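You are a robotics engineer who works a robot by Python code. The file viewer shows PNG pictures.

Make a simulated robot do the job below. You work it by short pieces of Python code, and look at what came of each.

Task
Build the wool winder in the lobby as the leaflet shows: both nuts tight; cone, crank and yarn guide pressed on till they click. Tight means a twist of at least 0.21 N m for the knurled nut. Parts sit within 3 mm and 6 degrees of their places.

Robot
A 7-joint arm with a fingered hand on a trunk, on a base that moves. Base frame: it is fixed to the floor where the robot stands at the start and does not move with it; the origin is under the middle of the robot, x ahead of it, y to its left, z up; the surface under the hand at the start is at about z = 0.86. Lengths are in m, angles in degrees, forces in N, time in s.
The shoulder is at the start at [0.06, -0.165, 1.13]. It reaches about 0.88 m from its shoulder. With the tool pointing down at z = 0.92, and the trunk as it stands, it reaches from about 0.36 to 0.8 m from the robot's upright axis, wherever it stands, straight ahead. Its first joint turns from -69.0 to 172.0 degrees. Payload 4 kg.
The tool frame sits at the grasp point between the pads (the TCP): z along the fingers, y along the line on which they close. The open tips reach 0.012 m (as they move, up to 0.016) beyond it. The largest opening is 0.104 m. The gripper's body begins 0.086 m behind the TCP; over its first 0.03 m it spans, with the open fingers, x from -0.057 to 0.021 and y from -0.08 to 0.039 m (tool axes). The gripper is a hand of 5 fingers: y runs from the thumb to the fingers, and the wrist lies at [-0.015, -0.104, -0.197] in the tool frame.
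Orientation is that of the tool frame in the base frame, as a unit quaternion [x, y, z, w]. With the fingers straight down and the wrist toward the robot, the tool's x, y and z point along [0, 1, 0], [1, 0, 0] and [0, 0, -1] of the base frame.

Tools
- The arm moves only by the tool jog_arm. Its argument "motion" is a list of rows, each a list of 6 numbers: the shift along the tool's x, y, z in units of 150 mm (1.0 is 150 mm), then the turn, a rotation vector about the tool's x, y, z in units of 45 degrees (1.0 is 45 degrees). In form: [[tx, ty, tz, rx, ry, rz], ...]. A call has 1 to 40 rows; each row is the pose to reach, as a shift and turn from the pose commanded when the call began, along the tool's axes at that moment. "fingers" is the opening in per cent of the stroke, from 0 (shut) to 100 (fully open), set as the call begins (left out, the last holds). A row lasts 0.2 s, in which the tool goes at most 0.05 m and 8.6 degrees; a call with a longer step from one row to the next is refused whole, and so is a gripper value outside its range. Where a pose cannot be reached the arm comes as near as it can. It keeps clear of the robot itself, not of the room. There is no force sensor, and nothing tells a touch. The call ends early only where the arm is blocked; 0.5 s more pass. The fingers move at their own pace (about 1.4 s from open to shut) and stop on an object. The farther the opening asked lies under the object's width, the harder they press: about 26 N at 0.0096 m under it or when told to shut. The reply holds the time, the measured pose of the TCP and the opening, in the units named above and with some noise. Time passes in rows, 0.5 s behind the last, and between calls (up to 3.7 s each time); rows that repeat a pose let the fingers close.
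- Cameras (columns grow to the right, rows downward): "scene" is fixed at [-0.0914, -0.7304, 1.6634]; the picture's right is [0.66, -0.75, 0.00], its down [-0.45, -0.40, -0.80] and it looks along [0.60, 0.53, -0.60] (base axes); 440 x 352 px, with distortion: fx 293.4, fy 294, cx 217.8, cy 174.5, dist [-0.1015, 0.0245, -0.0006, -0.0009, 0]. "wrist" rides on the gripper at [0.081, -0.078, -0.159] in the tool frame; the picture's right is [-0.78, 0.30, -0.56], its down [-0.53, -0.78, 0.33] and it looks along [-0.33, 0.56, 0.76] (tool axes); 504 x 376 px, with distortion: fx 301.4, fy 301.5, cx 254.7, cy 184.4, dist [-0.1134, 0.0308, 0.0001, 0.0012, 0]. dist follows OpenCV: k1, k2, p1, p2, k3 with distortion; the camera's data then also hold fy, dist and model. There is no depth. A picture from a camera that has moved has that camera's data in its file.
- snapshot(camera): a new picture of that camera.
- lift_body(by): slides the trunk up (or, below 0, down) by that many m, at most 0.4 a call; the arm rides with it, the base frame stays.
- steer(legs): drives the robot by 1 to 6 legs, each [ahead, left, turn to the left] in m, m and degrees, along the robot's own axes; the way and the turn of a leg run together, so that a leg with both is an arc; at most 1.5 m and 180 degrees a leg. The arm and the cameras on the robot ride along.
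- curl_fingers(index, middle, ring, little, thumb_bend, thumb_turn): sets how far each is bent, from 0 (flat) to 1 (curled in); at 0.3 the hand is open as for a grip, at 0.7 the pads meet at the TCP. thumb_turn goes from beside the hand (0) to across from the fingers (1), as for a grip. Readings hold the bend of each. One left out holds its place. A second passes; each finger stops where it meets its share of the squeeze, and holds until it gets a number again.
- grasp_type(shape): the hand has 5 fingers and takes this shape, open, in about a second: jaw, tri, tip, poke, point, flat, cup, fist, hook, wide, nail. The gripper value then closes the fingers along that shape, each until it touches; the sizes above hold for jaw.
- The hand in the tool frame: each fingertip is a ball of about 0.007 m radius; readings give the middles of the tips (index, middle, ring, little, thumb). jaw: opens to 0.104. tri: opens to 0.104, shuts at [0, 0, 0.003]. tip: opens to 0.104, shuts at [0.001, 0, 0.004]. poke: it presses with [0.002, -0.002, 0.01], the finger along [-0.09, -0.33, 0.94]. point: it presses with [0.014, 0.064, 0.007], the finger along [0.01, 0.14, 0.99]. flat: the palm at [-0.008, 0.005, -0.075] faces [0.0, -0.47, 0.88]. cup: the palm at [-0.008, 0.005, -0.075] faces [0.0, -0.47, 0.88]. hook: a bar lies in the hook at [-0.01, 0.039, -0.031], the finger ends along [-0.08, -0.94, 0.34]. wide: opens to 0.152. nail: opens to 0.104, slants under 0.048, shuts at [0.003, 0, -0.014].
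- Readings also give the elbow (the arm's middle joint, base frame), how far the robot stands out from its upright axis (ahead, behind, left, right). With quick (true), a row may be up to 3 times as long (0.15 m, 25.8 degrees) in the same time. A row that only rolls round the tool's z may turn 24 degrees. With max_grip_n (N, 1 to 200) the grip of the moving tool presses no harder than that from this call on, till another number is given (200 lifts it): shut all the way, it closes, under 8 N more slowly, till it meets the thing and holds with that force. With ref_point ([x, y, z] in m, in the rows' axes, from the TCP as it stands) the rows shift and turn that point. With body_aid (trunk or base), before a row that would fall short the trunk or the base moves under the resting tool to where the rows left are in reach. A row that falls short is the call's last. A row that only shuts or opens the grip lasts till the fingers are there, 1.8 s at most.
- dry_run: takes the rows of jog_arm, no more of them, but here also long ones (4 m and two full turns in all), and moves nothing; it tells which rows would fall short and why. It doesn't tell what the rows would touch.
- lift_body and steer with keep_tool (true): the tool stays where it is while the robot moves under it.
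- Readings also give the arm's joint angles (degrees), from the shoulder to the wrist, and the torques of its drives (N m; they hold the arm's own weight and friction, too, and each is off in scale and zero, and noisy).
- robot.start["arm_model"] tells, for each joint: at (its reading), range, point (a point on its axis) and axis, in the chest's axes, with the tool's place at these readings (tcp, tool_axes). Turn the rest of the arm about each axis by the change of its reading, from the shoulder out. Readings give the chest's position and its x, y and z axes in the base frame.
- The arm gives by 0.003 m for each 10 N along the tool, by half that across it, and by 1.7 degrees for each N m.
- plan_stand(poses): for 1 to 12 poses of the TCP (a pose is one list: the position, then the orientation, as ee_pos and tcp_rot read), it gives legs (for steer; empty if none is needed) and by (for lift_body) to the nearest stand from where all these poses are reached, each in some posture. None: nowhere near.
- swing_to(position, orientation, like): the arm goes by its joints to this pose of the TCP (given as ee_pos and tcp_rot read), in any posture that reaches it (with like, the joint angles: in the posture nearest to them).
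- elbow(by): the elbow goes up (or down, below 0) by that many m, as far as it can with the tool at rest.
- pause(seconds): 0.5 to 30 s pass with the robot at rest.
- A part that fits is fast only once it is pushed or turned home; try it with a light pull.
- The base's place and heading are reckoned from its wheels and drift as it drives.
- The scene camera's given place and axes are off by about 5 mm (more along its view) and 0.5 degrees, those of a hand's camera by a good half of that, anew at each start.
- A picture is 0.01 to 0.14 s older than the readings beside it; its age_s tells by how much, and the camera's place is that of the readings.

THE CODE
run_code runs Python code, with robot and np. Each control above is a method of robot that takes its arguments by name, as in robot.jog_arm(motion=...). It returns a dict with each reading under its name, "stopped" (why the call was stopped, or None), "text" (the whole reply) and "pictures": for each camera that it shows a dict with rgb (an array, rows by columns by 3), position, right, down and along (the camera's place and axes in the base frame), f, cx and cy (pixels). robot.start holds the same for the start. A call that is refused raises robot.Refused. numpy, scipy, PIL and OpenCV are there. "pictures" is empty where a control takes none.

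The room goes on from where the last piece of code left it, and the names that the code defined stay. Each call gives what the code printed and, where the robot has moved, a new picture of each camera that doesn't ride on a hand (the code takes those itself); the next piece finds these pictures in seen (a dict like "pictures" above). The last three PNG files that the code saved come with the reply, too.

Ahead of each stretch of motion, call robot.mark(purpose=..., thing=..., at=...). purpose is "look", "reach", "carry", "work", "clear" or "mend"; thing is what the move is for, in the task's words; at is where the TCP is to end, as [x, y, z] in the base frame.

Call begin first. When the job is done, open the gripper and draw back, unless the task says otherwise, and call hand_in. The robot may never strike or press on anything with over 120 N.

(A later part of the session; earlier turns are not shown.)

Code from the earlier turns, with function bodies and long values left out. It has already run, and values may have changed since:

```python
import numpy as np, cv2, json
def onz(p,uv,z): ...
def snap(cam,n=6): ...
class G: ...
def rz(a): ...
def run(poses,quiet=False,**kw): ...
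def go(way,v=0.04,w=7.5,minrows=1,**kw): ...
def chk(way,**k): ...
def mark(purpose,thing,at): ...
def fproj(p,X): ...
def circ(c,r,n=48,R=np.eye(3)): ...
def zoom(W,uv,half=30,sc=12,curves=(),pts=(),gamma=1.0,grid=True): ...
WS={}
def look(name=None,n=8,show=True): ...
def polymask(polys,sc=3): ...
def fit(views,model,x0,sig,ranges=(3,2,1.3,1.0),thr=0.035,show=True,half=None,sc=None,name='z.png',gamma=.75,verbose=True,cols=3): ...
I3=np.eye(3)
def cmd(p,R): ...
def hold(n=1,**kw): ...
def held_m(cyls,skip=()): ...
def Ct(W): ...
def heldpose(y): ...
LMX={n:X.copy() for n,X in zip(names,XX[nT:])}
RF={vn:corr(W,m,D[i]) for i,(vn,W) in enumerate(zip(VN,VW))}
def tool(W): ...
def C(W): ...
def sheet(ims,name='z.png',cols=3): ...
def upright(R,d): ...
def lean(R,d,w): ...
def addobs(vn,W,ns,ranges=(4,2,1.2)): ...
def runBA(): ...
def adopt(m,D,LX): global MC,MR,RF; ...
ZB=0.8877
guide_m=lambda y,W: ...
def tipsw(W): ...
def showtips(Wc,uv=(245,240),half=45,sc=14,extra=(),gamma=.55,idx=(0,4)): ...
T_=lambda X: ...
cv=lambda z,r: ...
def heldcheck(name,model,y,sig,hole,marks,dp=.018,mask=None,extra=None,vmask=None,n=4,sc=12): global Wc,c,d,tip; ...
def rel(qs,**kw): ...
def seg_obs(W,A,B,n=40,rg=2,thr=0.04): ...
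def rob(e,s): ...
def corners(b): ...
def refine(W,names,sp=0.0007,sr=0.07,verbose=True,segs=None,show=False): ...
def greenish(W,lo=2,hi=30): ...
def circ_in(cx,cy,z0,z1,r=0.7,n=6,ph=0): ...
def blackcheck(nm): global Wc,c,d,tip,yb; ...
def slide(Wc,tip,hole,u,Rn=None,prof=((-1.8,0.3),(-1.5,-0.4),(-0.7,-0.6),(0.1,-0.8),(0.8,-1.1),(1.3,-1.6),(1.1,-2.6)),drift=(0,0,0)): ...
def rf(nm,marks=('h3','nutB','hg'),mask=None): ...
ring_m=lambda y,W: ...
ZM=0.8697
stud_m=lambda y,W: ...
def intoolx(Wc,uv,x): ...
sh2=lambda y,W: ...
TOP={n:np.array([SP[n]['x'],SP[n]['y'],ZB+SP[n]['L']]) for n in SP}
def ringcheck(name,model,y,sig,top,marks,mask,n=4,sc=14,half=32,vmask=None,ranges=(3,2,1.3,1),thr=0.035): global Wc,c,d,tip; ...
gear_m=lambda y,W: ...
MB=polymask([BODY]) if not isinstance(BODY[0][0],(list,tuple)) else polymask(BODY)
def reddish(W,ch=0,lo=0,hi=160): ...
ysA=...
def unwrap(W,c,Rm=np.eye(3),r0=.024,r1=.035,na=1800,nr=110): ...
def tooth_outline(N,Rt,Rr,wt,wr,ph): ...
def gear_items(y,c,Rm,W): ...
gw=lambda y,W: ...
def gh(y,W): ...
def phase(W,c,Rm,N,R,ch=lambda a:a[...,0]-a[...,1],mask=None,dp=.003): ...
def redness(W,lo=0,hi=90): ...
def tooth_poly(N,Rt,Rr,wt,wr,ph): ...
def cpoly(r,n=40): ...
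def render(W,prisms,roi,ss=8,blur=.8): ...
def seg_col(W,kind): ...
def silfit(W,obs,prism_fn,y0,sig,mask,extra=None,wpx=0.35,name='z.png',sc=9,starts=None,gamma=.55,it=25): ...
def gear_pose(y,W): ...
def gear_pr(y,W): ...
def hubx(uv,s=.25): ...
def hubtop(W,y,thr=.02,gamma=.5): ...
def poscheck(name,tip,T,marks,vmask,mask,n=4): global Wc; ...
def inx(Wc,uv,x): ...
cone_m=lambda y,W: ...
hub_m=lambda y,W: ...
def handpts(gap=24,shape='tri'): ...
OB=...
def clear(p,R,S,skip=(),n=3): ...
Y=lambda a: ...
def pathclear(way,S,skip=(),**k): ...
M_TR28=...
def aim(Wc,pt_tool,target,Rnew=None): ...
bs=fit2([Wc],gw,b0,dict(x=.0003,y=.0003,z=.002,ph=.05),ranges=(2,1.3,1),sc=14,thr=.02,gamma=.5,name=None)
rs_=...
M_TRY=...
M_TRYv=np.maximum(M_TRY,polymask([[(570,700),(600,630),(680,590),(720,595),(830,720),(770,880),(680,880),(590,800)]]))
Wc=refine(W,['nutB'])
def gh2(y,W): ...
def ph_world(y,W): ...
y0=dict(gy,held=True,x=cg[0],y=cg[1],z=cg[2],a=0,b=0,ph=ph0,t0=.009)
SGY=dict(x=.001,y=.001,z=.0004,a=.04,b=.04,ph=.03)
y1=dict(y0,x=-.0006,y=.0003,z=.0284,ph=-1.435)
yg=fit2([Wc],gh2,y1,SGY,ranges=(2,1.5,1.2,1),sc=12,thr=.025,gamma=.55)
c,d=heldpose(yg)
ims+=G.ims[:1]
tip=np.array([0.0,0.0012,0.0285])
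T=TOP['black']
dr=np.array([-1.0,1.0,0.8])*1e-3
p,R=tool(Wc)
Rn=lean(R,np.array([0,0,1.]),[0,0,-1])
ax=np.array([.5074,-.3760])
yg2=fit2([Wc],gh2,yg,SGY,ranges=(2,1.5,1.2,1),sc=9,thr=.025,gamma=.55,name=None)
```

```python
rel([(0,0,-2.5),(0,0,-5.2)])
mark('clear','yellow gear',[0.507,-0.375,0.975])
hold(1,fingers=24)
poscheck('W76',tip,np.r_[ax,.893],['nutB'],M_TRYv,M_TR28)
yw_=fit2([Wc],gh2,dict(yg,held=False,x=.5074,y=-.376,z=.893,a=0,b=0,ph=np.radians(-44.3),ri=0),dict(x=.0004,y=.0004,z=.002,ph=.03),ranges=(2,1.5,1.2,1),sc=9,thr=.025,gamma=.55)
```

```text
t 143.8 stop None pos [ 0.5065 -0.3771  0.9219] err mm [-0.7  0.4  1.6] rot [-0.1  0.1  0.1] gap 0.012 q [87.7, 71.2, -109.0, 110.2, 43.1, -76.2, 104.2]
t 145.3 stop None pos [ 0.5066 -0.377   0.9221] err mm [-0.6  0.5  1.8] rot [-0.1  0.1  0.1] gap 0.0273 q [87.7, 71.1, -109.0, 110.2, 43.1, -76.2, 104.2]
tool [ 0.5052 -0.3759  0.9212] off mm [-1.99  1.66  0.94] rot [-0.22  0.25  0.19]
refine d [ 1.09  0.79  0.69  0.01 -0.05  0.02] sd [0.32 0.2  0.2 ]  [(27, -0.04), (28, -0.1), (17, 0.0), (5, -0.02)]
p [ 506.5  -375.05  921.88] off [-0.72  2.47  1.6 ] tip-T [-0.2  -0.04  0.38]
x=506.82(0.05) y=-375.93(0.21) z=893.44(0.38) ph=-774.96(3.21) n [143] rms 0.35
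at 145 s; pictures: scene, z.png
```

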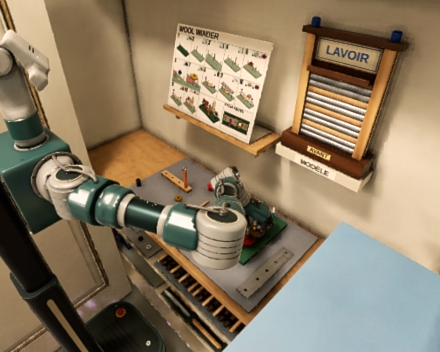

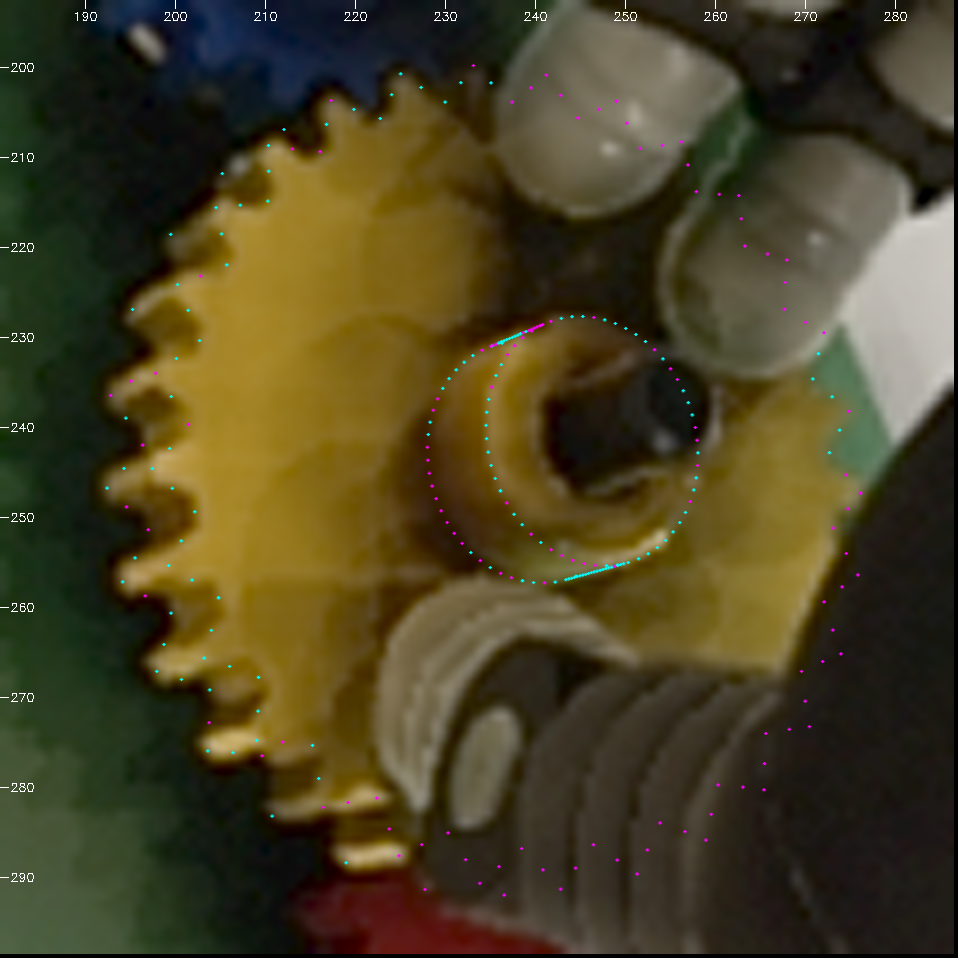

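```python
OB['cone']=((.6134,-.186),.0145,.9535); OB['cone2']=((.6134,-.186),.017,.935); OB['cone3']=((.6134,-.186),.020,.912)
for yaw in range(-100,-50,5):
    print(yaw,clear(np.array([.5658,-.167,.899])-Y(yaw)@[0,.002,0],Y(yaw),handpts(27),skip=('spA',),n=4))
for yaw in range(-10,60,10):
    print(yaw,clear([.6057,-.382,.98],Y(yaw),handpts(14),skip=('studF',),n=2),clear([.6057,-.382,.917],Y(yaw),handpts(26),skip=('studF',),n=3))
```

```text
-100 [(-14.8, 'wall'), (0.1, 'knob'), (4.1, 'crankend'), (15.3, 'cone3')]
-95 [(-7.7, 'wall'), (2.4, 'knob'), (5.5, 'crankend'), (13.7, 'cone3')]
-90 [(0.2, 'wall'), (5.1, 'knob'), (7.2, 'crankend'), (11.9, 'cone3')]
-85 [(7.9, 'knob'), (8.7, 'wall'), (9.1, 'crankend'), (9.7, 'cone3')]
-80 [(7.2, 'cone3'), (10.1, 'cone2'), (10.7, 'cone'), (10.9, 'knob')]
-75 [(4.5, 'cone3'), (6.9, 'cone2'), (8.0, 'cone'), (13.5, 'crankend')]
-70 [(1.8, 'cone3'), (3.7, 'cone2'), (5.3, 'cone'), (15.8, 'crankend')]
-65 [(-0.7, 'cone3'), (0.6, 'cone2'), (2.7, 'cone'), (18.2, 'crankend')]
-60 [(-3.0, 'cone3'), (-2.6, 'cone2'), (-0.2, 'cone'), (20.7, 'crankend')]
-55 [(-5.9, 'cone2'), (-5.1, 'cone3'), (-3.4, 'cone'), (23.0, 'crankend')]
-10 [(-2.6, 'shelf'), (28.5, 'shelf2')] [(1.4, 'brass'), (24.3, 'wall'), (43.5, 'shelf')]
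0 [(11.9, 'shelf'), (27.0, 'shelf2')] [(0.8, 'brass'), (23.1, 'wall'), (51.0, 'shelf')]
10 [(23.3, 'shelf'), (24.0, 'shelf2')] [(3.3, 'brass'), (22.2, 'wall'), (53.9, 'black')]
20 [(19.5, 'shelf2'), (24.1, 'wall')] [(8.1, 'brass'), (22.7, 'wall'), (51.2, 'shelf2')]
30 [(13.6, 'shelf2'), (18.5, 'wall')] [(14.0, 'brass'), (18.5, 'wall'), (42.9, 'shelf2')]
40 [(5.3, 'shelf2'), (14.1, 'wall')] [(14.1, 'wall'), (20.4, 'brass'), (31.7, 'shelf2')]
50 [(-4.3, 'shelf2'), (11.0, 'wall')] [(11.0, 'wall'), (19.3, 'shelf2'), (26.9, 'brass')]
at 145 s; pictures: none, as the robot has not moved
```

```python
G.off=np.array([-0.7,2.0,0.6])*1e-3
RA=Y(-82); pa=np.array([.5658,-.167,.899])-RA@[0,.002,0]
way1=[(G.p+[0,0,0.015],G.R),(G.p+[0,0.003,0.032],G.R)]
way2=[cmd([0.512,-0.32,0.953],Y(-58)),cmd([0.535,-0.24,0.935],Y(-74)),cmd(pa+[-0.012,-0.012,0.026],Y(-81)),cmd(pa+[0,0,0.02],RA)]
pathclear(way1+way2+[cmd(pa,RA)],handpts(27),skip=('spA',)); r=chk(way1+way2+[cmd(pa,RA)])
```

```text
[(4.7, 'shelf'), (7.1, 'brass'), (8.2, 'black'), (8.3, 'cone3'), (9.7, 'knob'), (10.4, 'crankend'), (11.3, 'cone2')]
8 every row is in reach
at 145 s; pictures: scene
```

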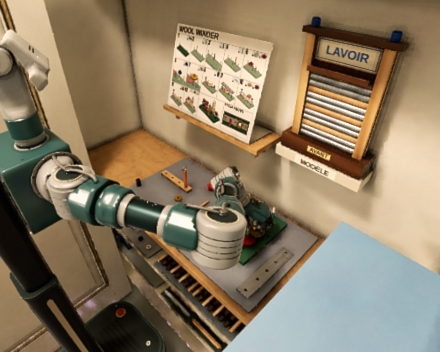

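```python
way1=[(G.p+[0,0,0.015],G.R),(G.p+[0,0.003,0.029],G.R)]
way2=[cmd([0.507,-0.325,0.947],Y(-54)),cmd([0.53,-0.25,0.927],Y(-70)),cmd(pa+[-0.012,-0.014,0.024],Y(-81)),cmd(pa+[0,0,0.02],RA)]
pathclear(way1+way2,handpts(27),skip=('spA',))
go(way1,v=0.02,fingers=26)
mark('reach','black spacer',pa)
go(way2,v=0.035)
```

```text
[(5.6, 'shelf'), (6.4, 'brass'), (8.2, 'black'), (10.2, 'cone3'), (11.3, 'cone2'), (13.7, 'knob'), (13.8, 'cone')]
t 146.2 stop None pos [ 0.5058 -0.3736  0.9504] err mm [-1.4  0.9  1.1] rot [-0.2  0.1  0.1] gap 0.0253 q [90.1, 72.4, -106.7, 112.4, 45.6, -79.6, 101.7]
t 148.1 stop None pos [ 0.5637 -0.1674  0.9213] err mm [-2.5 -0.4  2.9] rot [-0.1  0.3  0.1] gap 0.0258 q [83.7, 30.5, -101.7, 89.3, 62.1, -104.7, 142.0]
at 148 s; pictures: scene
```

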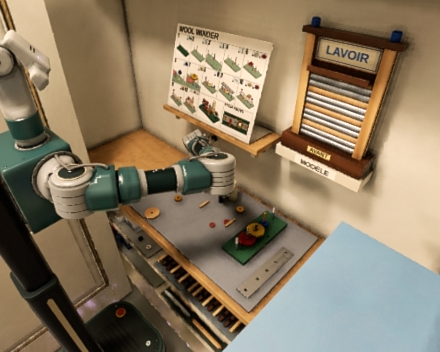

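```python
W=look('W77',n=6); W['mask']=M_TR28; Wc=refine(W,['nutB','hg']); Wc['mask']=M_TR28; RF['W77']=Wc; p,R=tool(Wc); print((p-G.p)*1e3)
ysA=fit([Wc],ring_m,dict(ysA),dict(x=.001,y=.001,r=.0005),sc=12,thr=.015,gamma=.45)
```

```text
tool [ 0.5643 -0.165   0.9211] off mm [-1.92  1.98  2.74] rot [0.01 0.28 0.07]
refine d [ 0.27  0.47 -0.43  0.01 -0.01 -0.  ] sd [0.37 0.45 0.46] {'nutB': [-1.0, 0.2], 'hg': [1.1, -1.2]} [(14, 0.0), (38, -0.0), (16, 0.0)]
[-1.6344  2.4755  2.2876]
x=564.99(0.08) y=-167.19(0.07) r=9.76(0.06) n [128] rms 0.43
at 148 s; pictures: w.png, z.png
```

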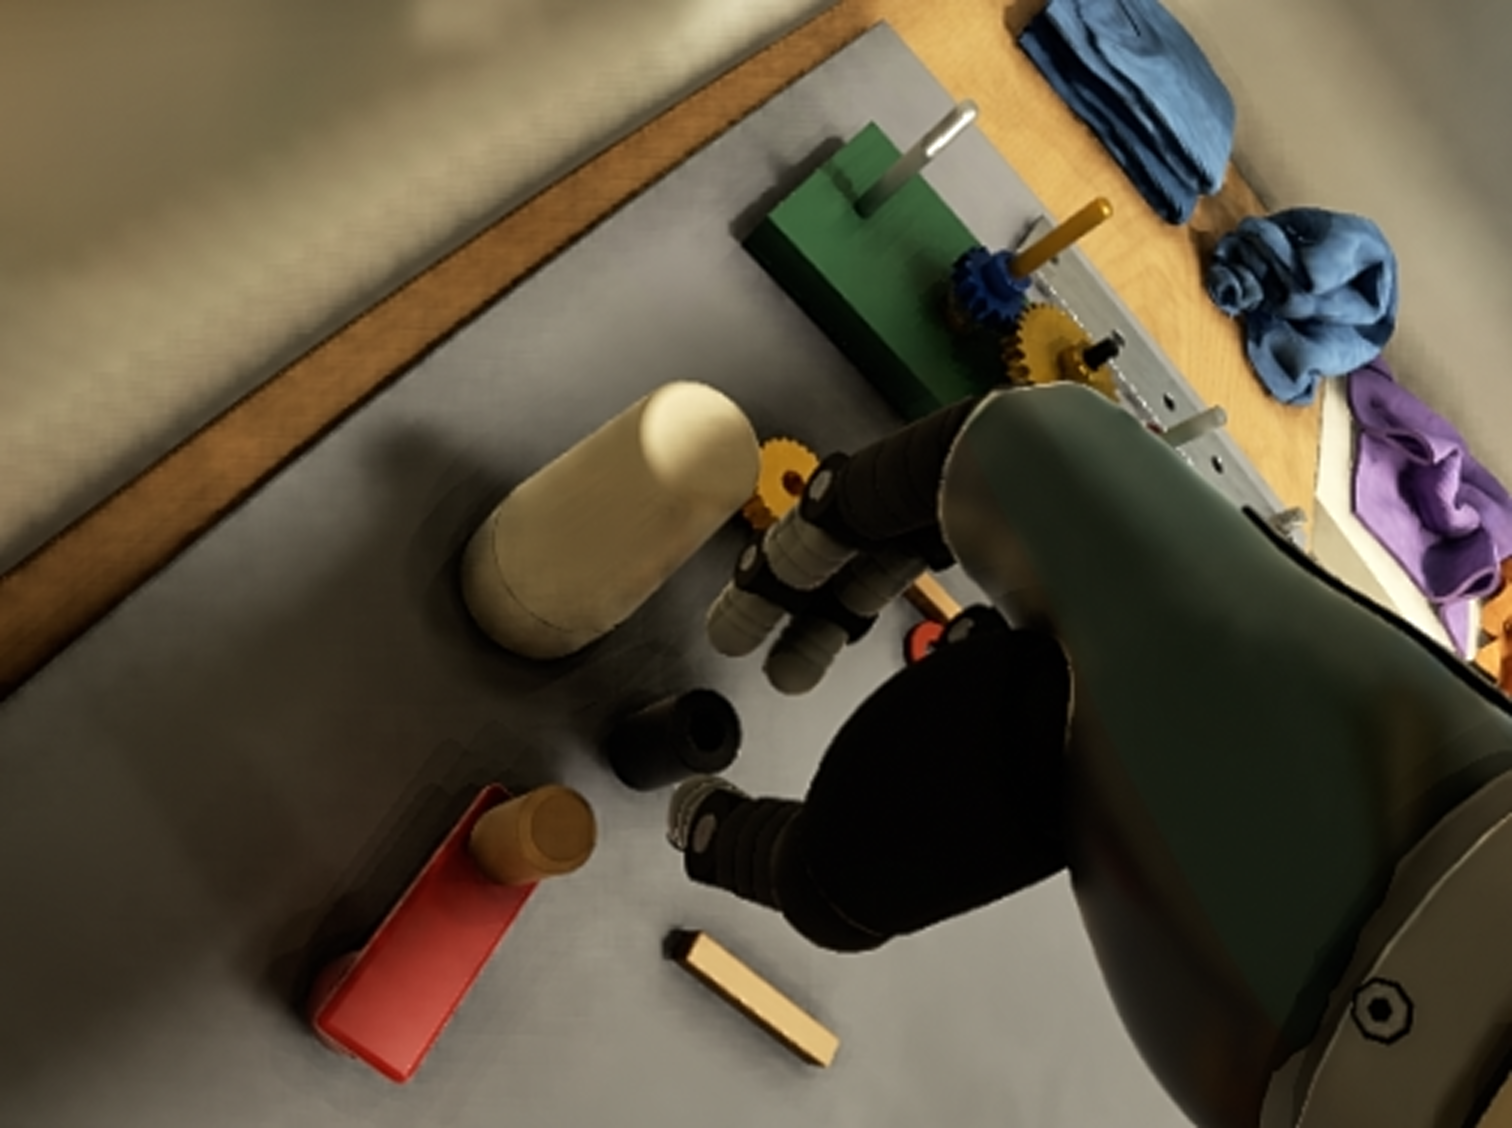

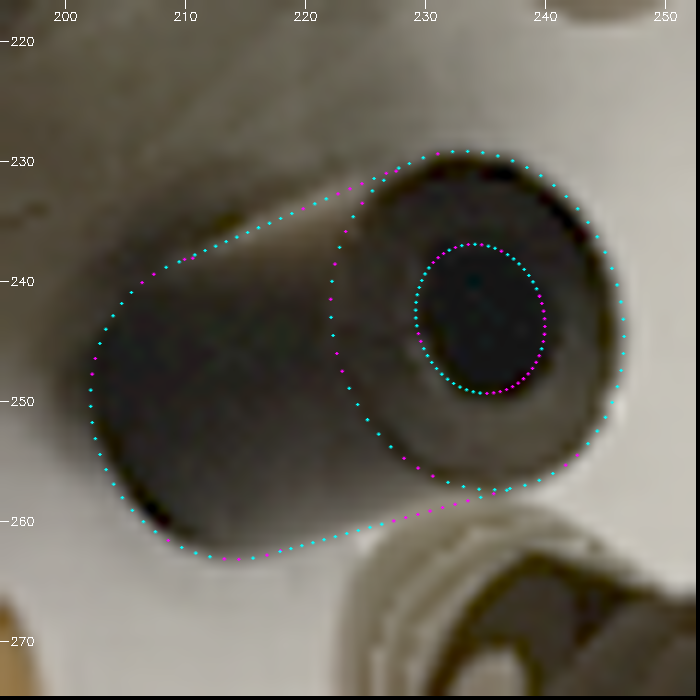

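```python
gp=np.array([0,0.0018,0.004]); tg=np.array([.5650,-.1672,.8925])
go([aim(Wc,gp,tg-np.array([0.4e-3,0,-0.8e-3]),RA)],v=0.008)
W=look('W78',n=3,show=False); W['mask']=M_TR28; Wg=refine(W,[]); Wg['mask']=M_TR28; p,R=tool(Wg)
q=fit([Wg],ring_m,dict(ysA),dict(x=.001,y=.001),sc=12,thr=.015,gamma=.45)
cg=R.T@(np.array([q['x'],q['y'],ZM])-p); print('bottom in tool',cg*1e3)
if abs(cg[0])<.0012 and abs(cg[1]-.0018)<.0015:
    hold(1,fingers=8,max_grip_n=8); print(np.round(G.last['fingertips'],4))
    mark('carry','black spacer',[.4095,-.3702,.915])
    go([(G.p+[0,0,0.012],G.R),(G.p+[-0.003,0,0.024],G.R)],v=0.012)
```

```text
t 149.2 stop None pos [ 0.5647 -0.1668  0.8962] err mm [-1.3  1.1  1.2] rot [-0.2  0.1  0.2] gap 0.0258 q [81.2, 29.7, -102.5, 87.5, 59.8, -102.8, 142.6]
tool [ 0.5646 -0.1659  0.896 ] off mm [-1.41  1.96  0.95] rot [-0.17  0.33  0.21]
refine d [ 0.77  0.4  -0.39  0.01 -0.03  0.04] sd [0.36 0.55 0.47]  [(15, -0.02), (39, -0.01), (17, -0.04)]
x=565.24(0.07) y=-167.74(0.07) n [130] rms 0.35
bottom in tool [-0.5381  2.0436 25.8298]
t 150.5 stop None pos [ 0.5647 -0.1667  0.8963] err mm [-1.3  1.2  1.3] rot [-0.2  0.1  0.2] gap 0.0139 q [81.2, 29.7, -102.5, 87.5, 59.8, -102.7, 142.6]
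[[ 0.0076  0.0142  0.0041]
 [-0.0091  0.0123  0.0039]
 [-0.0251 -0.0067 -0.0587]
 [-0.0362 -0.0077 -0.0649]
 [ 0.0012 -0.0132  0.0015]]
t 151.7 stop None pos [ 0.5623 -0.1679  0.9194] err mm [-0.7 -0.   0.4] rot [-0.2  0.1  0.2] gap 0.0146 q [83.0, 30.8, -101.1, 90.0, 61.0, -105.3, 142.3]
at 152 s; pictures: scene, z.png
```

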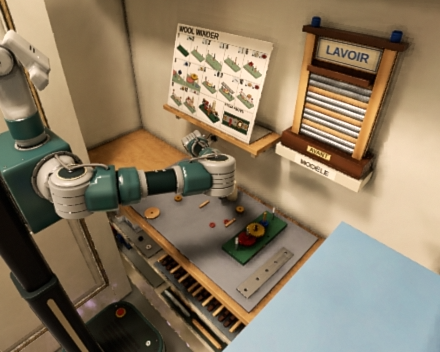

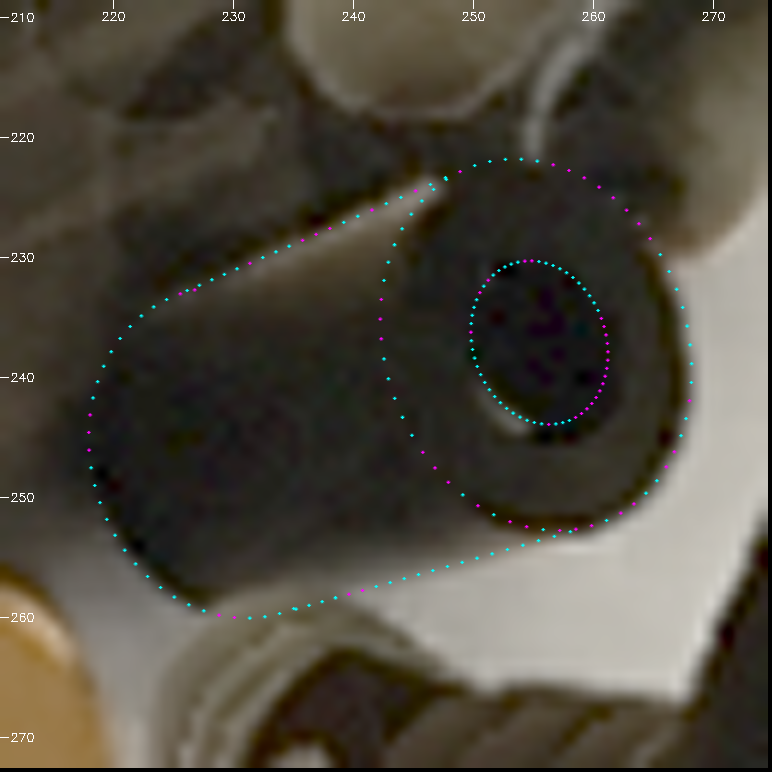

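```python
W60c=refine(WS['W60'],['nutB'],verbose=False) if WS['W60'].__setitem__('mask',M_TR28) is None else None; W60c['mask']=M_TR28; RF['W60']=W60c
sm=lambda y,W:[((y['x'],y['y'],ZB),I3,[(y['r'],0,y['r'],y['h'])],('0b',))]
sn=fit([RF['W57'],W60c,RF['W61']],sm,dict(x=.4095,y=-.3702,r=.004,h=.057),dict(x=.001,y=.001,h=.002,r=.0003),name=None,sc=9); ims=G.ims
sf=fit([RF['W57'],RF['W64'],RF['W73'],RF['W77'],RF['W61']],sm,dict(x=.6057,y=-.382,r=.004,h=.057),dict(x=.001,y=.001,h=.002,r=.0003),name=None,sc=9); ims+=G.ims; sheet(ims,cols=4)
G.off=np.array([-0.8,1.8,1.0])*1e-3
tips_=np.array([0,0.002,0.0258]); RT=Y(-52); pt=np.array([sn['x'],sn['y'],ZB+sn['h']+0.006])-RT@tips_
way=[cmd([0.535,-0.185,0.933],Y(-77)),cmd([0.46,-0.26,0.965],Y(-62)),cmd(pt+[0.006,0.025,0.005],RT),cmd(pt,RT)]
pathclear(way,handpts(14),skip=('spA',)); del OB['spA']; del LMX['spA']
go(way,v=0.04)
```

```text
x=409.51(0.09) y=-369.74(0.18) h=58.25(0.20) r=3.92(0.04) n [65, 59, 62] rms 0.44
x=605.19(0.08) y=-381.65(0.10) h=57.92(0.15) r=3.99(0.04) n [66, 73, 50, 52, 27] rms 0.33
[(6.8, 'shelf'), (17.8, 'cone2'), (18.5, 'cone3'), (20.2, 'cone'), (22.6, 'wall'), (23.0, 'studN'), (25.5, 'knob')]
t 153.8 stop None pos [ 0.4084 -0.3714  0.9798] err mm [-0.7 -1.4  3. ] rot [-0.2 -0.1  0.2] gap 0.0146 q [92.9, 87.3, -106.5, 132.1, 43.8, -86.4, 102.0]
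at 154 s; pictures: scene, z.png
```

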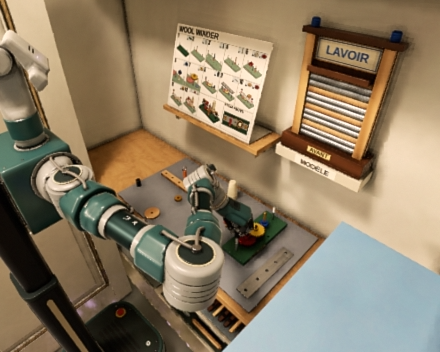

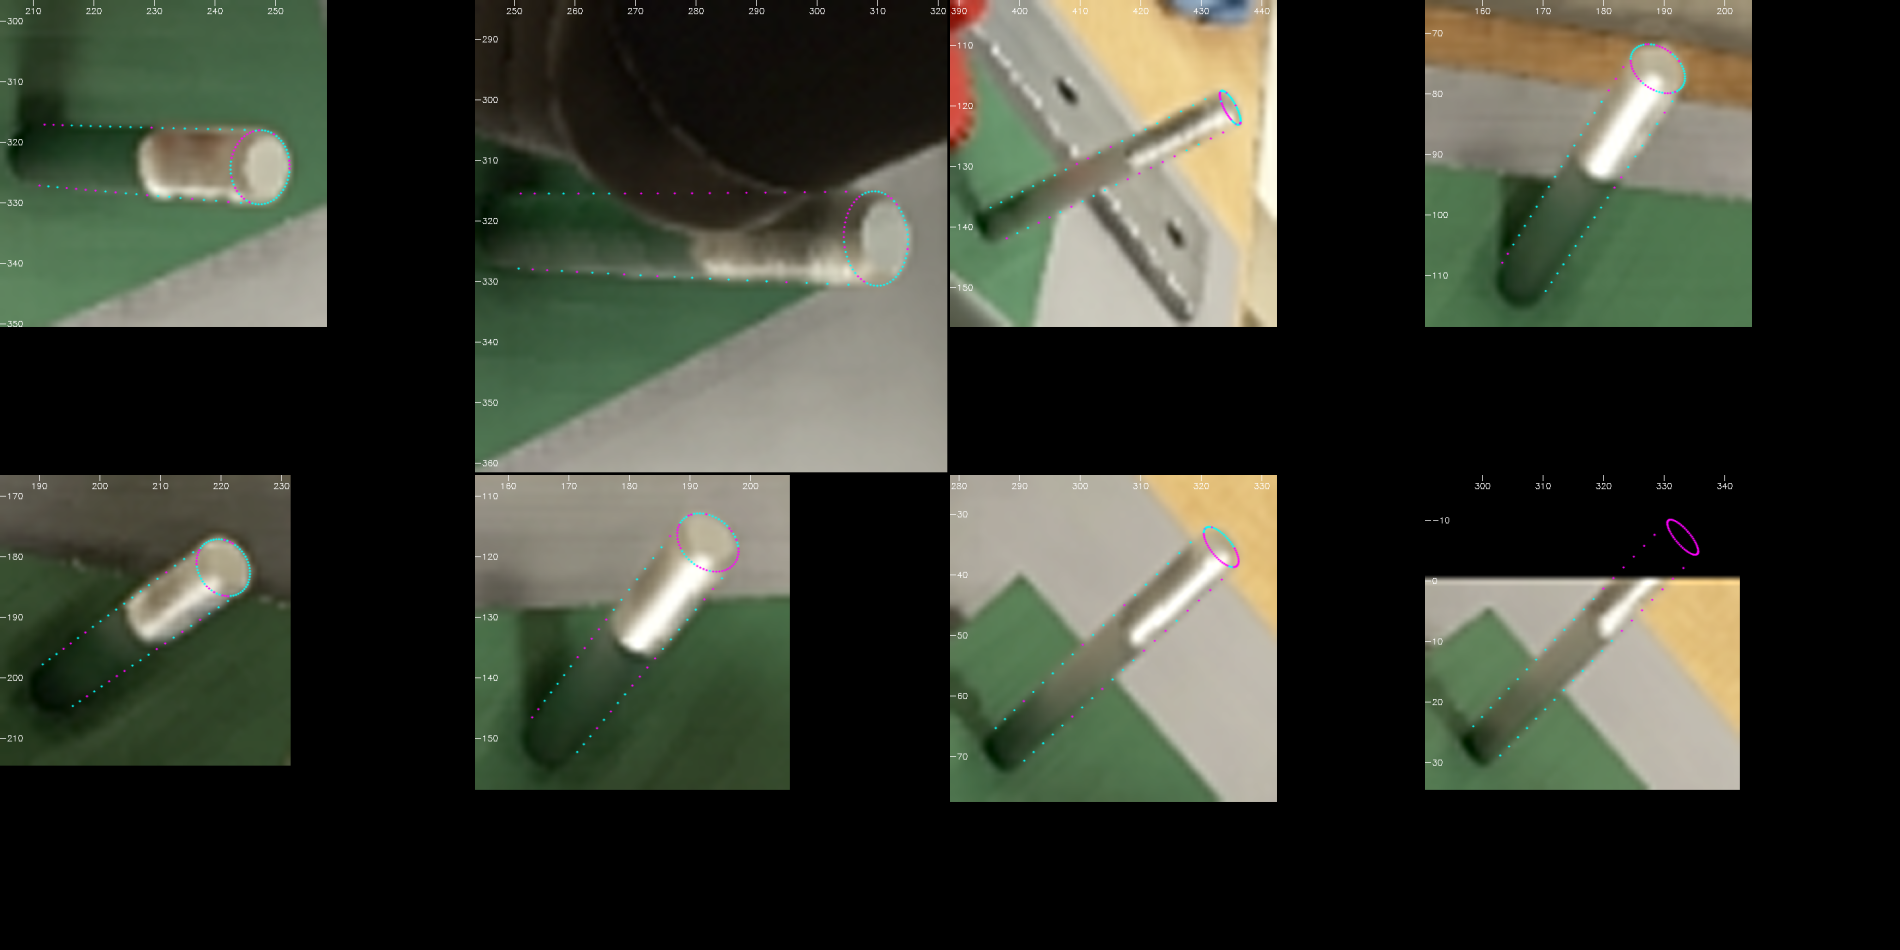

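```python
W=look('W79',n=8)
```

```text
tool [ 0.4075 -0.3693  0.9805] off mm [-1.59  0.66  3.8 ] rot [-0.19 -0.17  0.18]
at 154 s; pictures: w.png
```

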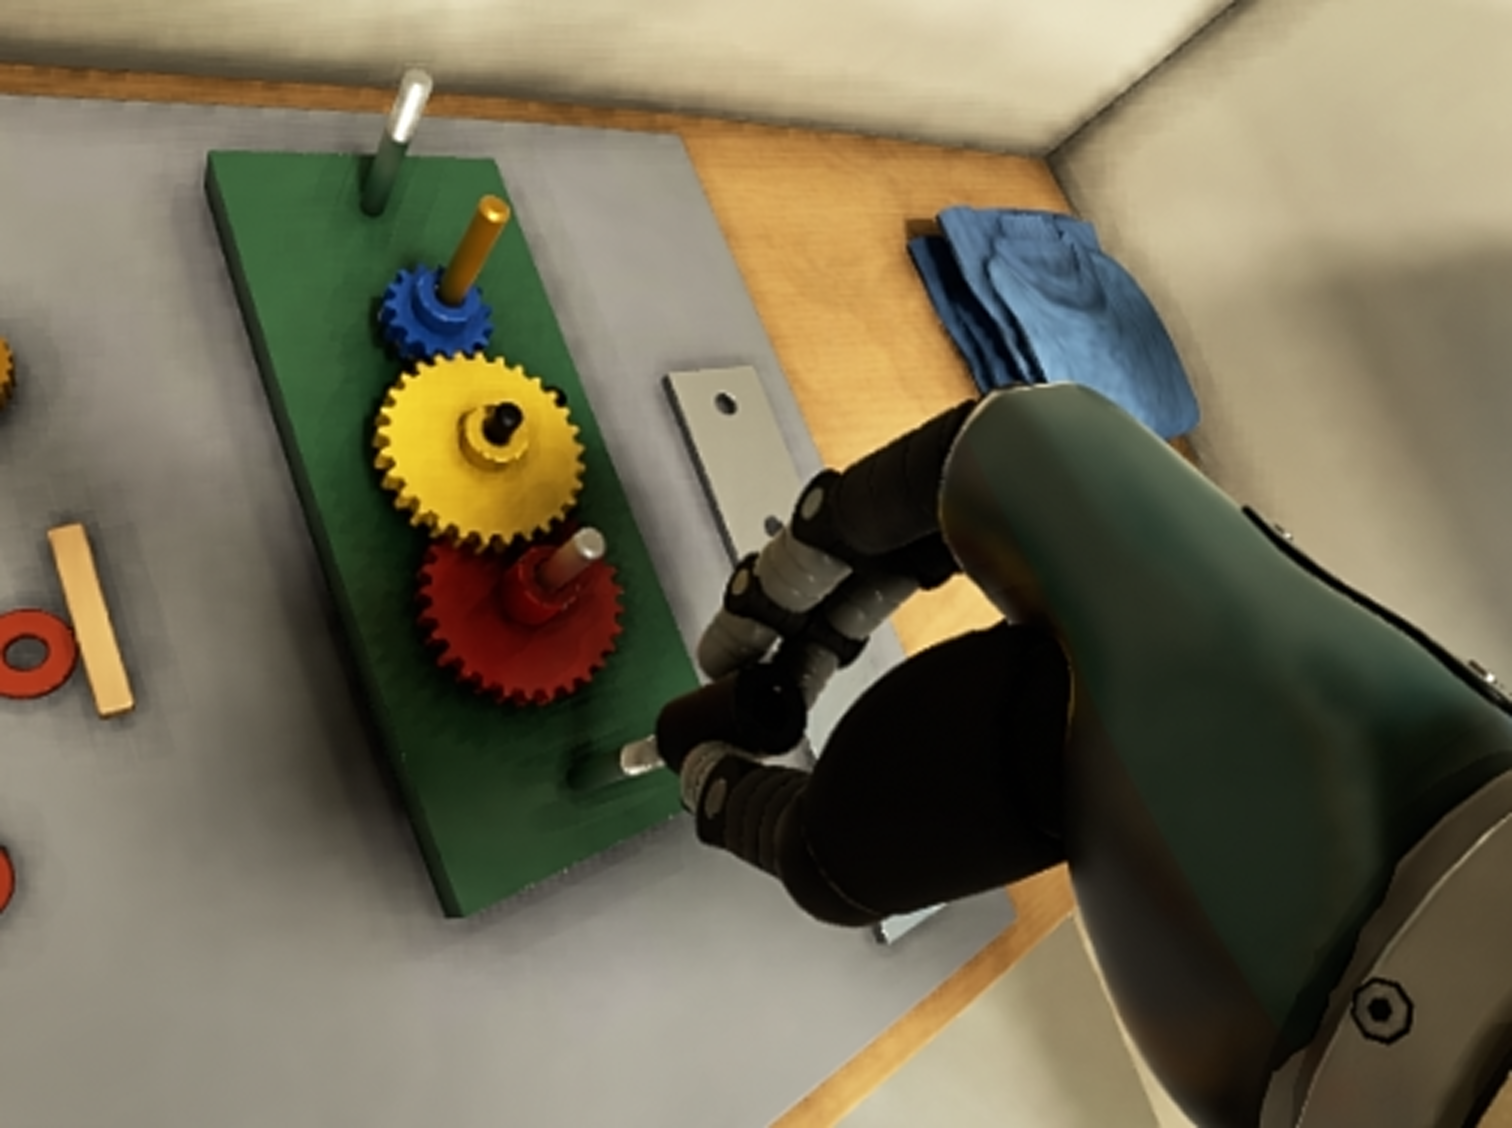

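```python
TOP['studN']=np.array([.4095,-.3699,.946]); TOP['studF']=np.array([.6053,-.3817,.946])
M_TRS=polymask([[(697,660),(702,632),(722,603),(732,562),(790,517),(805,477),(835,468),(975,398),(1070,378),(1512,700),(1512,1128),(1190,1128),(1075,865),(850,930),(790,900),(770,872),(698,840),(680,790),(686,752),(715,738),(760,760),(812,772),(840,720),(900,660),(1000,620),(950,575),(915,595),(865,650),(830,685),(808,705),(800,675),(778,655),(740,668),(712,680)]])
M_TRSv=np.maximum(M_TRS,polymask([[(650,730),(665,700),(760,655),(815,700),(800,760),(680,780)]]))
W['mask']=M_TRSv; Wc=refine(W,[]); Wc['mask']=M_TRS; RF['W79']=Wc; p,R=tool(Wc)
hs=held_m(lambda y:[(y['r'],0,y['r'],y['h'],y['ri'])])
ys=dict(x=-0.0003,y=.002,z=.0258,a=0,b=0,r=.0098,h=.032,ri=.0046); SGS=dict(x=.001,y=.001,z=.0004,a=.04,b=.04)
ys=fit([Wc],hs,ys,SGS,sc=14,thr=.015,gamma=.42,name=None); ims=G.ims
c,d=heldpose(ys); tip=c; T=TOP['studN']; print('bore-top',(p+R@tip-T)*1e3,'dir',R@d,'off',(p-G.p)*1e3)
sheet(ims+[zoom(Wc,fproj(Wc,T-[0,0,.02])[0],30,14,[(circ(T-[0,0,z],.004),(255,0,255)) for z in (.001,.022,.058)],gamma=.55)])
```

```text
refine d [ 0.41  0.84 -0.3   0.04  0.01  0.07] sd [0.32 0.29 0.28]  [(32, -0.06), (32, -0.01), (29, 0.0), (28, 0.03)]
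x=-0.44(0.18) y=2.48(0.21) z=25.85(0.37) a=16.74(5.91) b=-0.12(6.25) n [93] rms 0.27
bore-top [-0.2504 -0.7222  8.3363] dir [-0.0084  0.0123 -0.9999] off [-1.0633  1.5901  3.43  ]
at 154 s; pictures: z.png
```

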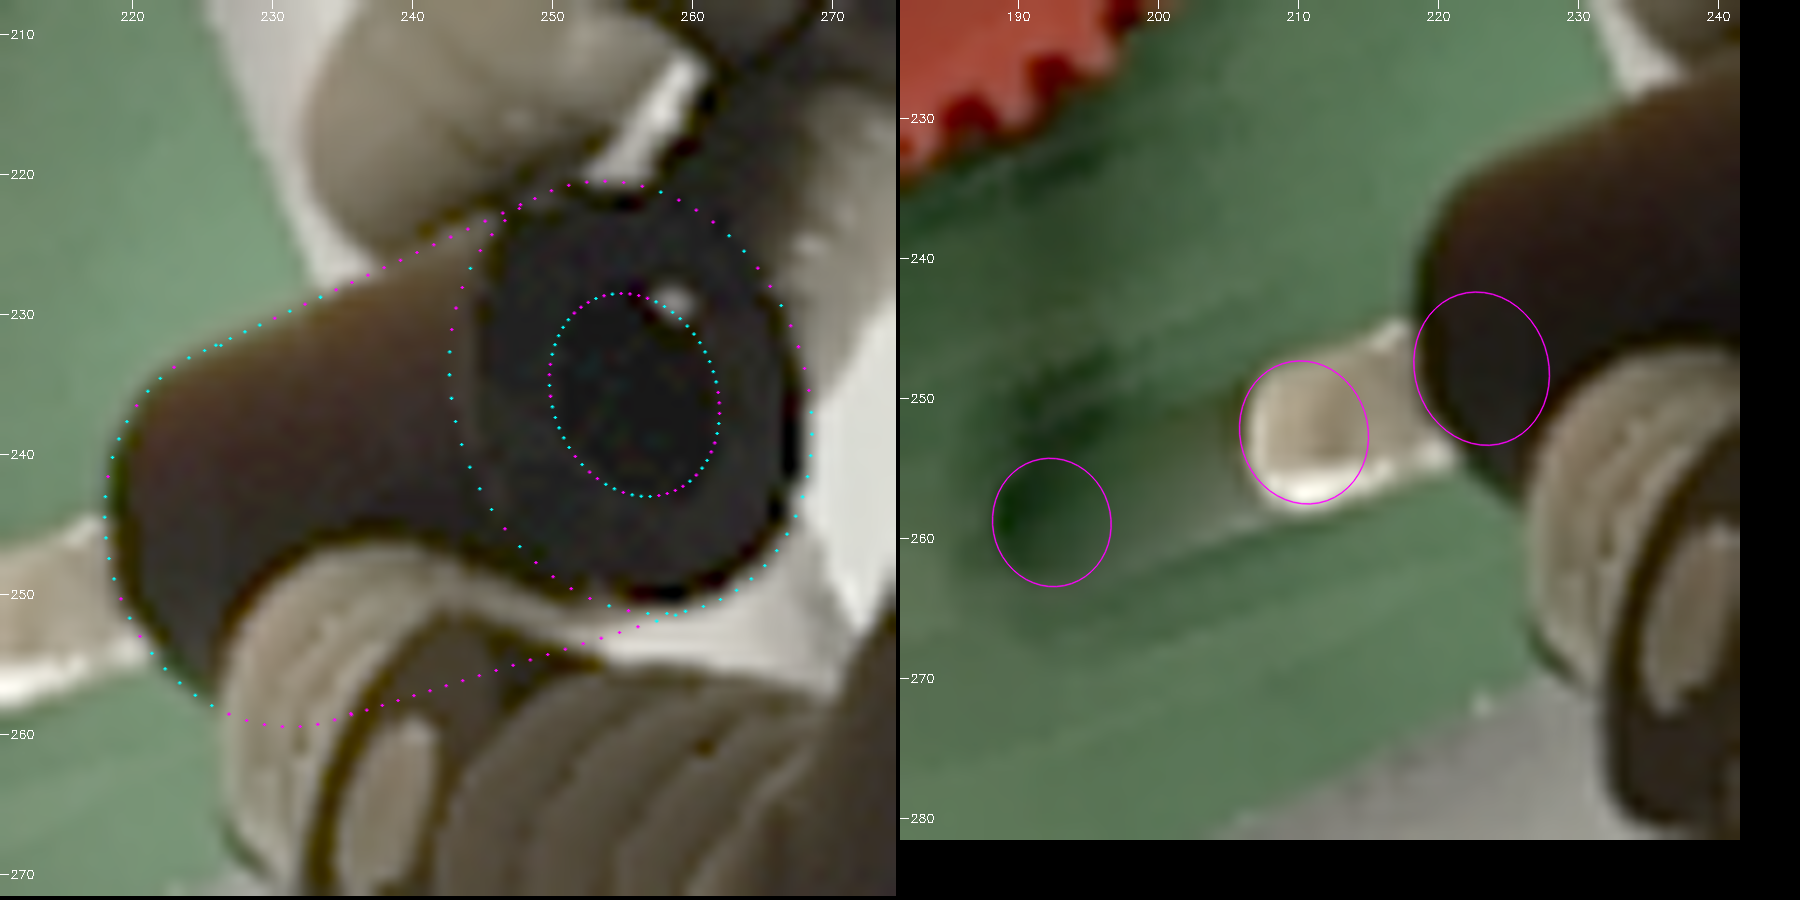

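```python
Rn=upright(R,d); dr=np.array([0.2,0.5,-1.2])*1e-3
run([aim(Wc,tip,T+np.array(q)*1e-3-dr,Rn) for q in [(0,0,5),(0,0,2),(0,0,0),(0,0,-2),(0,0,-4),(0,0,-6)]])
poscheck('W80',tip,T,[],M_TRSv,M_TRS)
y2=fit([Wc],hs,ys,SGS,sc=14,thr=.015,gamma=.42); p,R=tool(Wc)
ok=(p-G.p)[2]<0.0037 and abs(y2['x']-ys['x'])<.001 and abs(y2['y']-ys['y'])<.001; print(ok)
```

```text
t 155.3 stop None pos [ 0.4072 -0.3694  0.9639] err mm [-1.7  0.   0.3] rot [-0.4  0.1  0.1] gap 0.014 q [90.7, 86.1, -107.8, 131.8, 40.8, -85.7, 104.5]
tool [ 0.4086 -0.3686  0.9647] off mm [-0.36  0.83  1.15] rot [-0.25  0.26  0.13]
refine d [-0.71  1.01  0.4   0.02  0.02  0.01] sd [0.31 0.26 0.27]  [(36, -0.03), (32, -0.03), (29, 0.01), (21, -0.08)]
p [ 407.81 -367.53  965.09] off [-1.1   1.9   1.52] tip-T [-0.44 -0.22 -6.72]
x=-0.48(0.17) y=2.64(0.21) z=26.02(0.37) a=15.38(5.99) b=2.38(6.14) n [105] rms 0.33
True
at 155 s; pictures: scene, z.png
```

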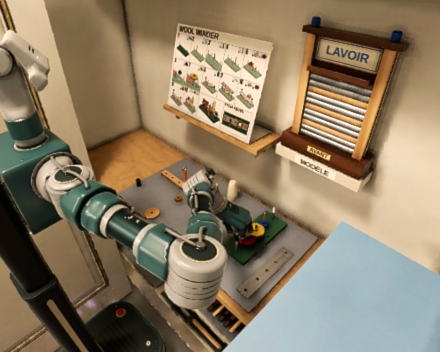

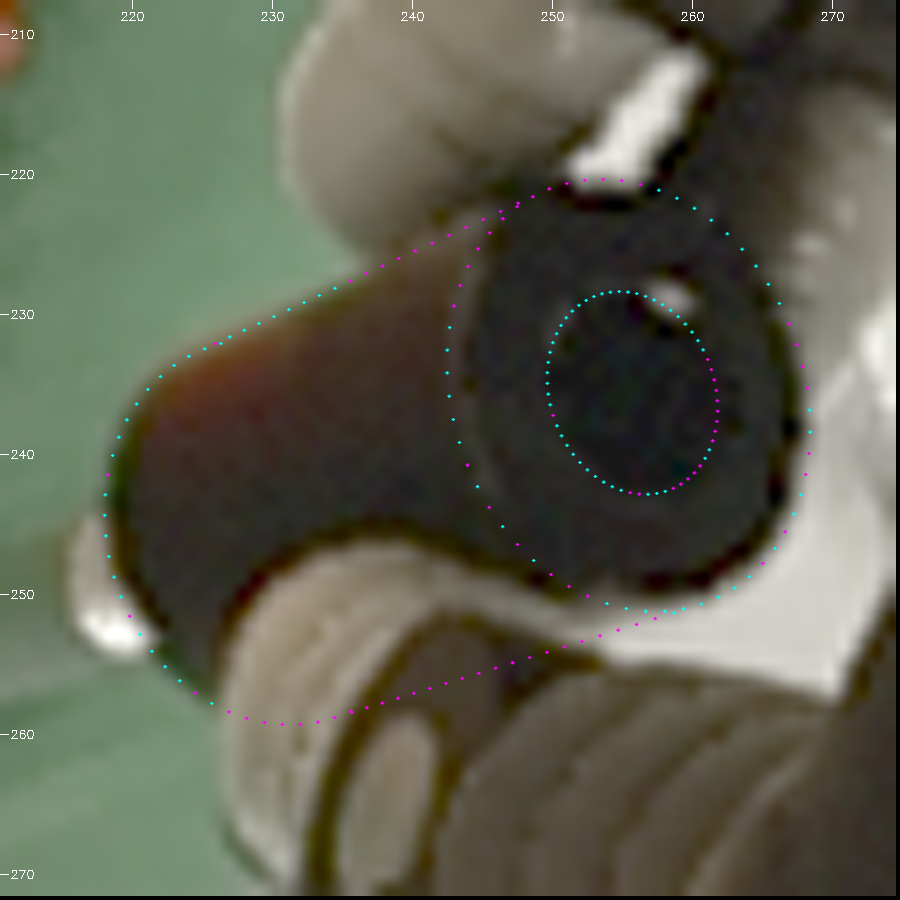

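```python
go([aim(Wc,tip,np.r_[T[:2],ZB+0.0006],R)],v=0.011)
mark('clear','black spacer',[.408,-.368,.965])
hold(1,fingers=27)
W=look('W81',n=4)
XB=np.array([.39,.15,.886]); ims=[]
for k,Wk in list(RF.items())+[(k,C(w)) for k,w in WS.items() if k not in RF]:
    if ((XB-Wk['position'])@Wk['along'])<0.08: continue
    uv=fproj(Wk,XB)[0]
    if 0<uv[0]<504 and 0<uv[1]<380 and not MB[min(375,int(uv[1])),int(uv[0])]:
        im=zoom(Wk,uv,35,6,gamma=.7); cv2.putText(im,k,(30,50),0,1,(255,255,0),2); ims.append(im)
S81=snap('scene',6); ims.append(zoom(S81,(139,183),20,10)); print(onz(S81,(139,184),.886))
sheet(ims,cols=4)
```

```text
t 156.8 stop None pos [ 0.4087 -0.3693  0.9137] err mm [-0.6 -0.1  1.1] rot [-0.3  0.1  0.1] gap 0.0139 q [84.0, 83.0, -111.2, 128.2, 34.0, -80.6, 110.6]
t 158.3 stop None pos [ 0.409  -0.3691  0.9141] err mm [-0.3  0.1  1.5] rot [-0.4  0.1  0.1] gap 0.0283 q [84.1, 83.0, -111.1, 128.3, 34.0, -80.6, 110.6]
tool [ 0.4076 -0.3682  0.9129] off mm [-1.77  0.96  0.28] rot [-0.35  0.13  0.11]
[0.4141 0.1675 0.886 ]
at 158 s; pictures: scene, w.png, z.png
```

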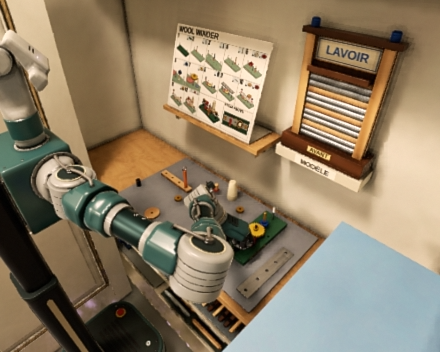

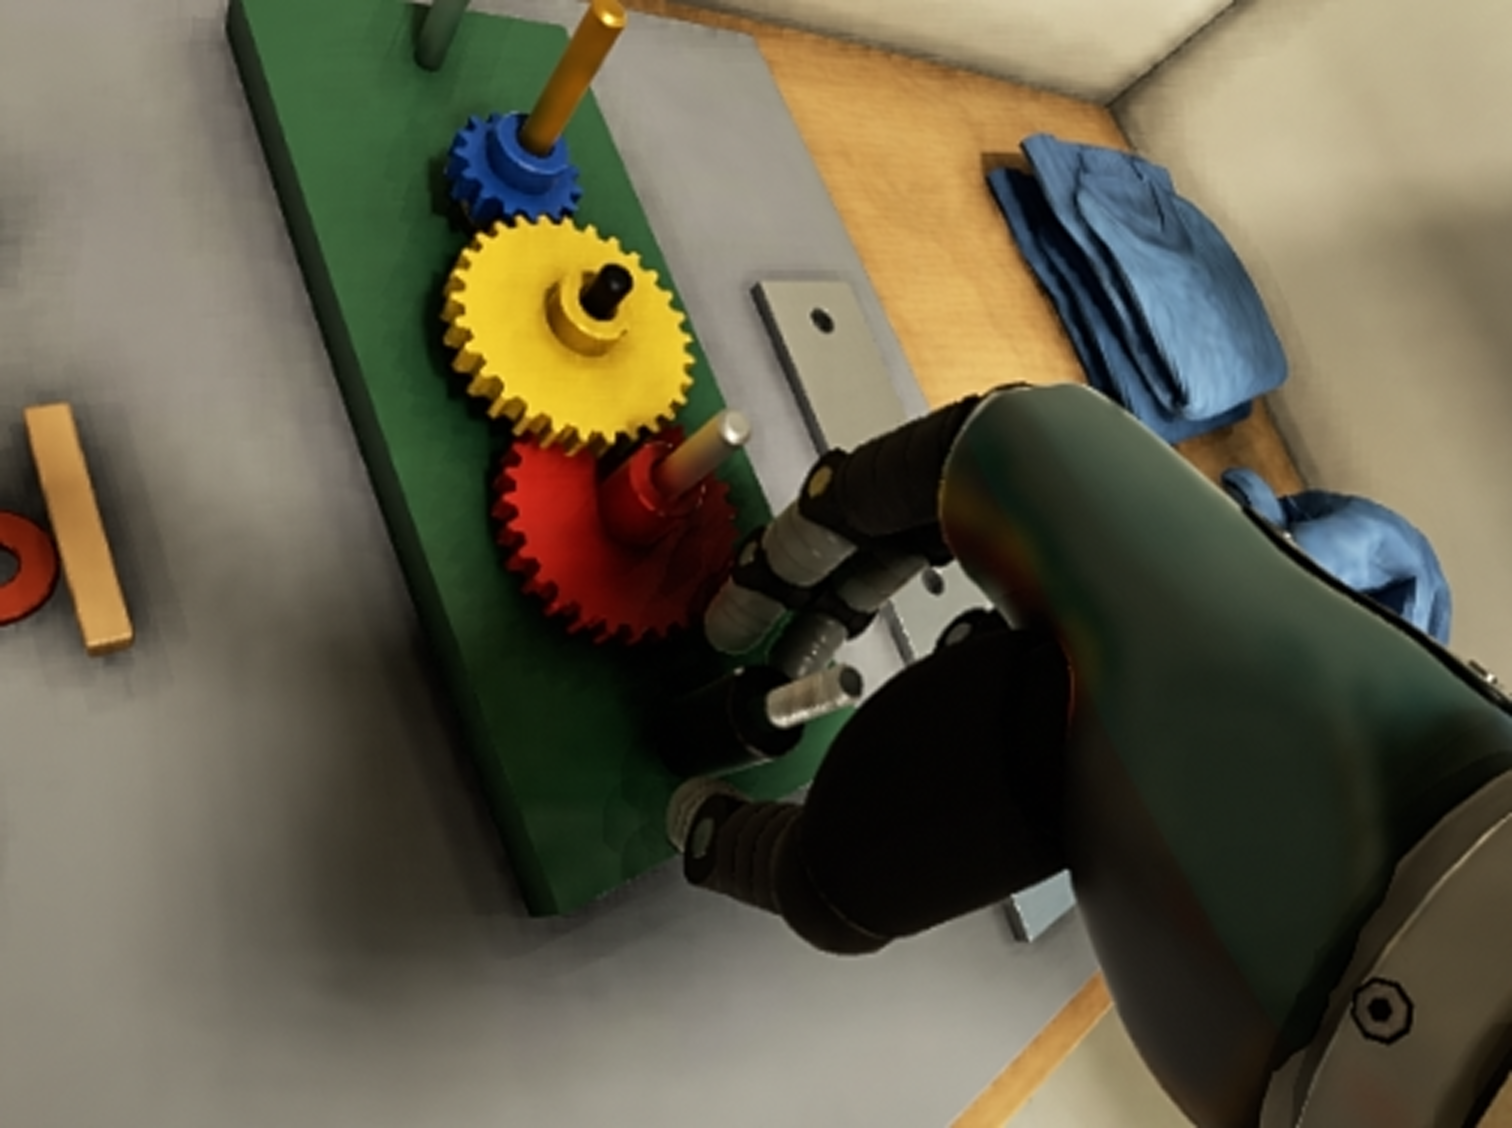

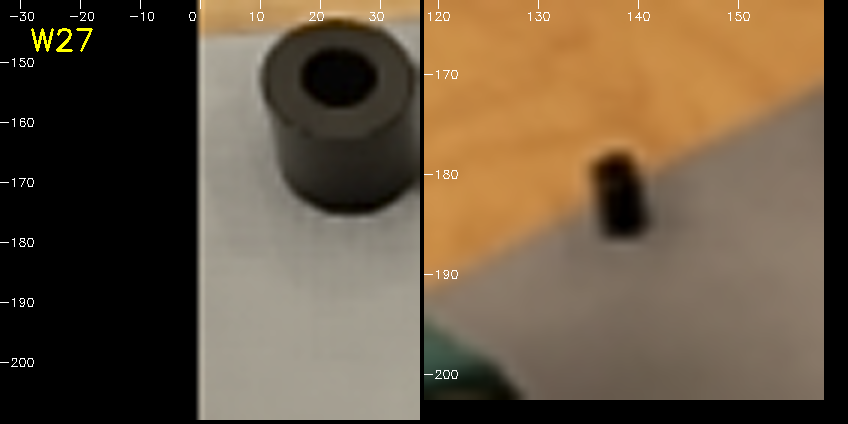

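```python
XB=onz(RF['W27'],(23,152.5),.9017); print(XB)
qB=fit([RF['W27']],ring_m,dict(ysA,x=XB[0],y=XB[1]),dict(x=.002,y=.002),show=False)
G.off=np.array([-1.0,2.0,1.0])*1e-3
RB=Y(-12); pB=np.array([qB['x'],qB['y'],.8965])-RB@[0,.002,0]
way1=[(G.p+[0,0,0.025],G.R),(G.p+[0,0.003,0.05],G.R)]
way2=[cmd([0.408,-0.30,0.968],Y(-47)),cmd([0.405,-0.05,0.955],Y(-25)),cmd(pB+[0,-0.04,0.037],RB),cmd(pB+[0,0,0.022],RB)]
pathclear(way1+way2,handpts(28)); r=chk(way1+way2+[cmd(pB,RB)])
```

```text
[0.4093 0.1612 0.9017]
x=409.42(0.06) y=161.28(0.08) n [139] rms 0.48
[(6.8, 'studN'), (18.2, 'steel'), (56.9, 'guidering'), (59.2, 'black'), (64.7, 'guide'), (85.7, 'rack'), (99.8, 'brass')]
17 every row is in reach
at 158 s; pictures: scene
```

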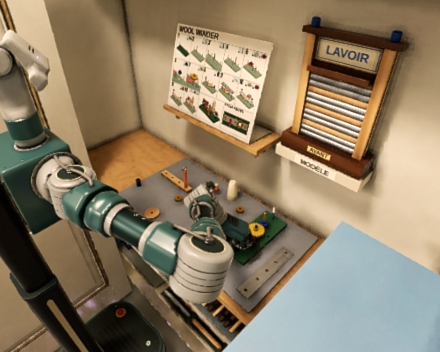

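```python
go(way1,v=0.03)
mark('reach','black spacer',pB)
go(way2,v=0.045)
```

```text
t 159.2 stop None pos [ 0.4085 -0.3672  0.965 ] err mm [-0.8 -1.   2.4] rot [-0.4  0.1  0.1] gap 0.0285 q [88.3, 85.8, -105.6, 131.8, 40.6, -85.9, 104.9]
t 163.0 stop None pos [0.4065 0.1574 0.9164] err mm [-2.  -2.3 -1.1] rot [-0.3 -0.   0.1] gap 0.0285 q [79.4, -1.9, -104.0, 106.3, 44.6, -100.8, 122.2]
at 163 s; pictures: scene
```

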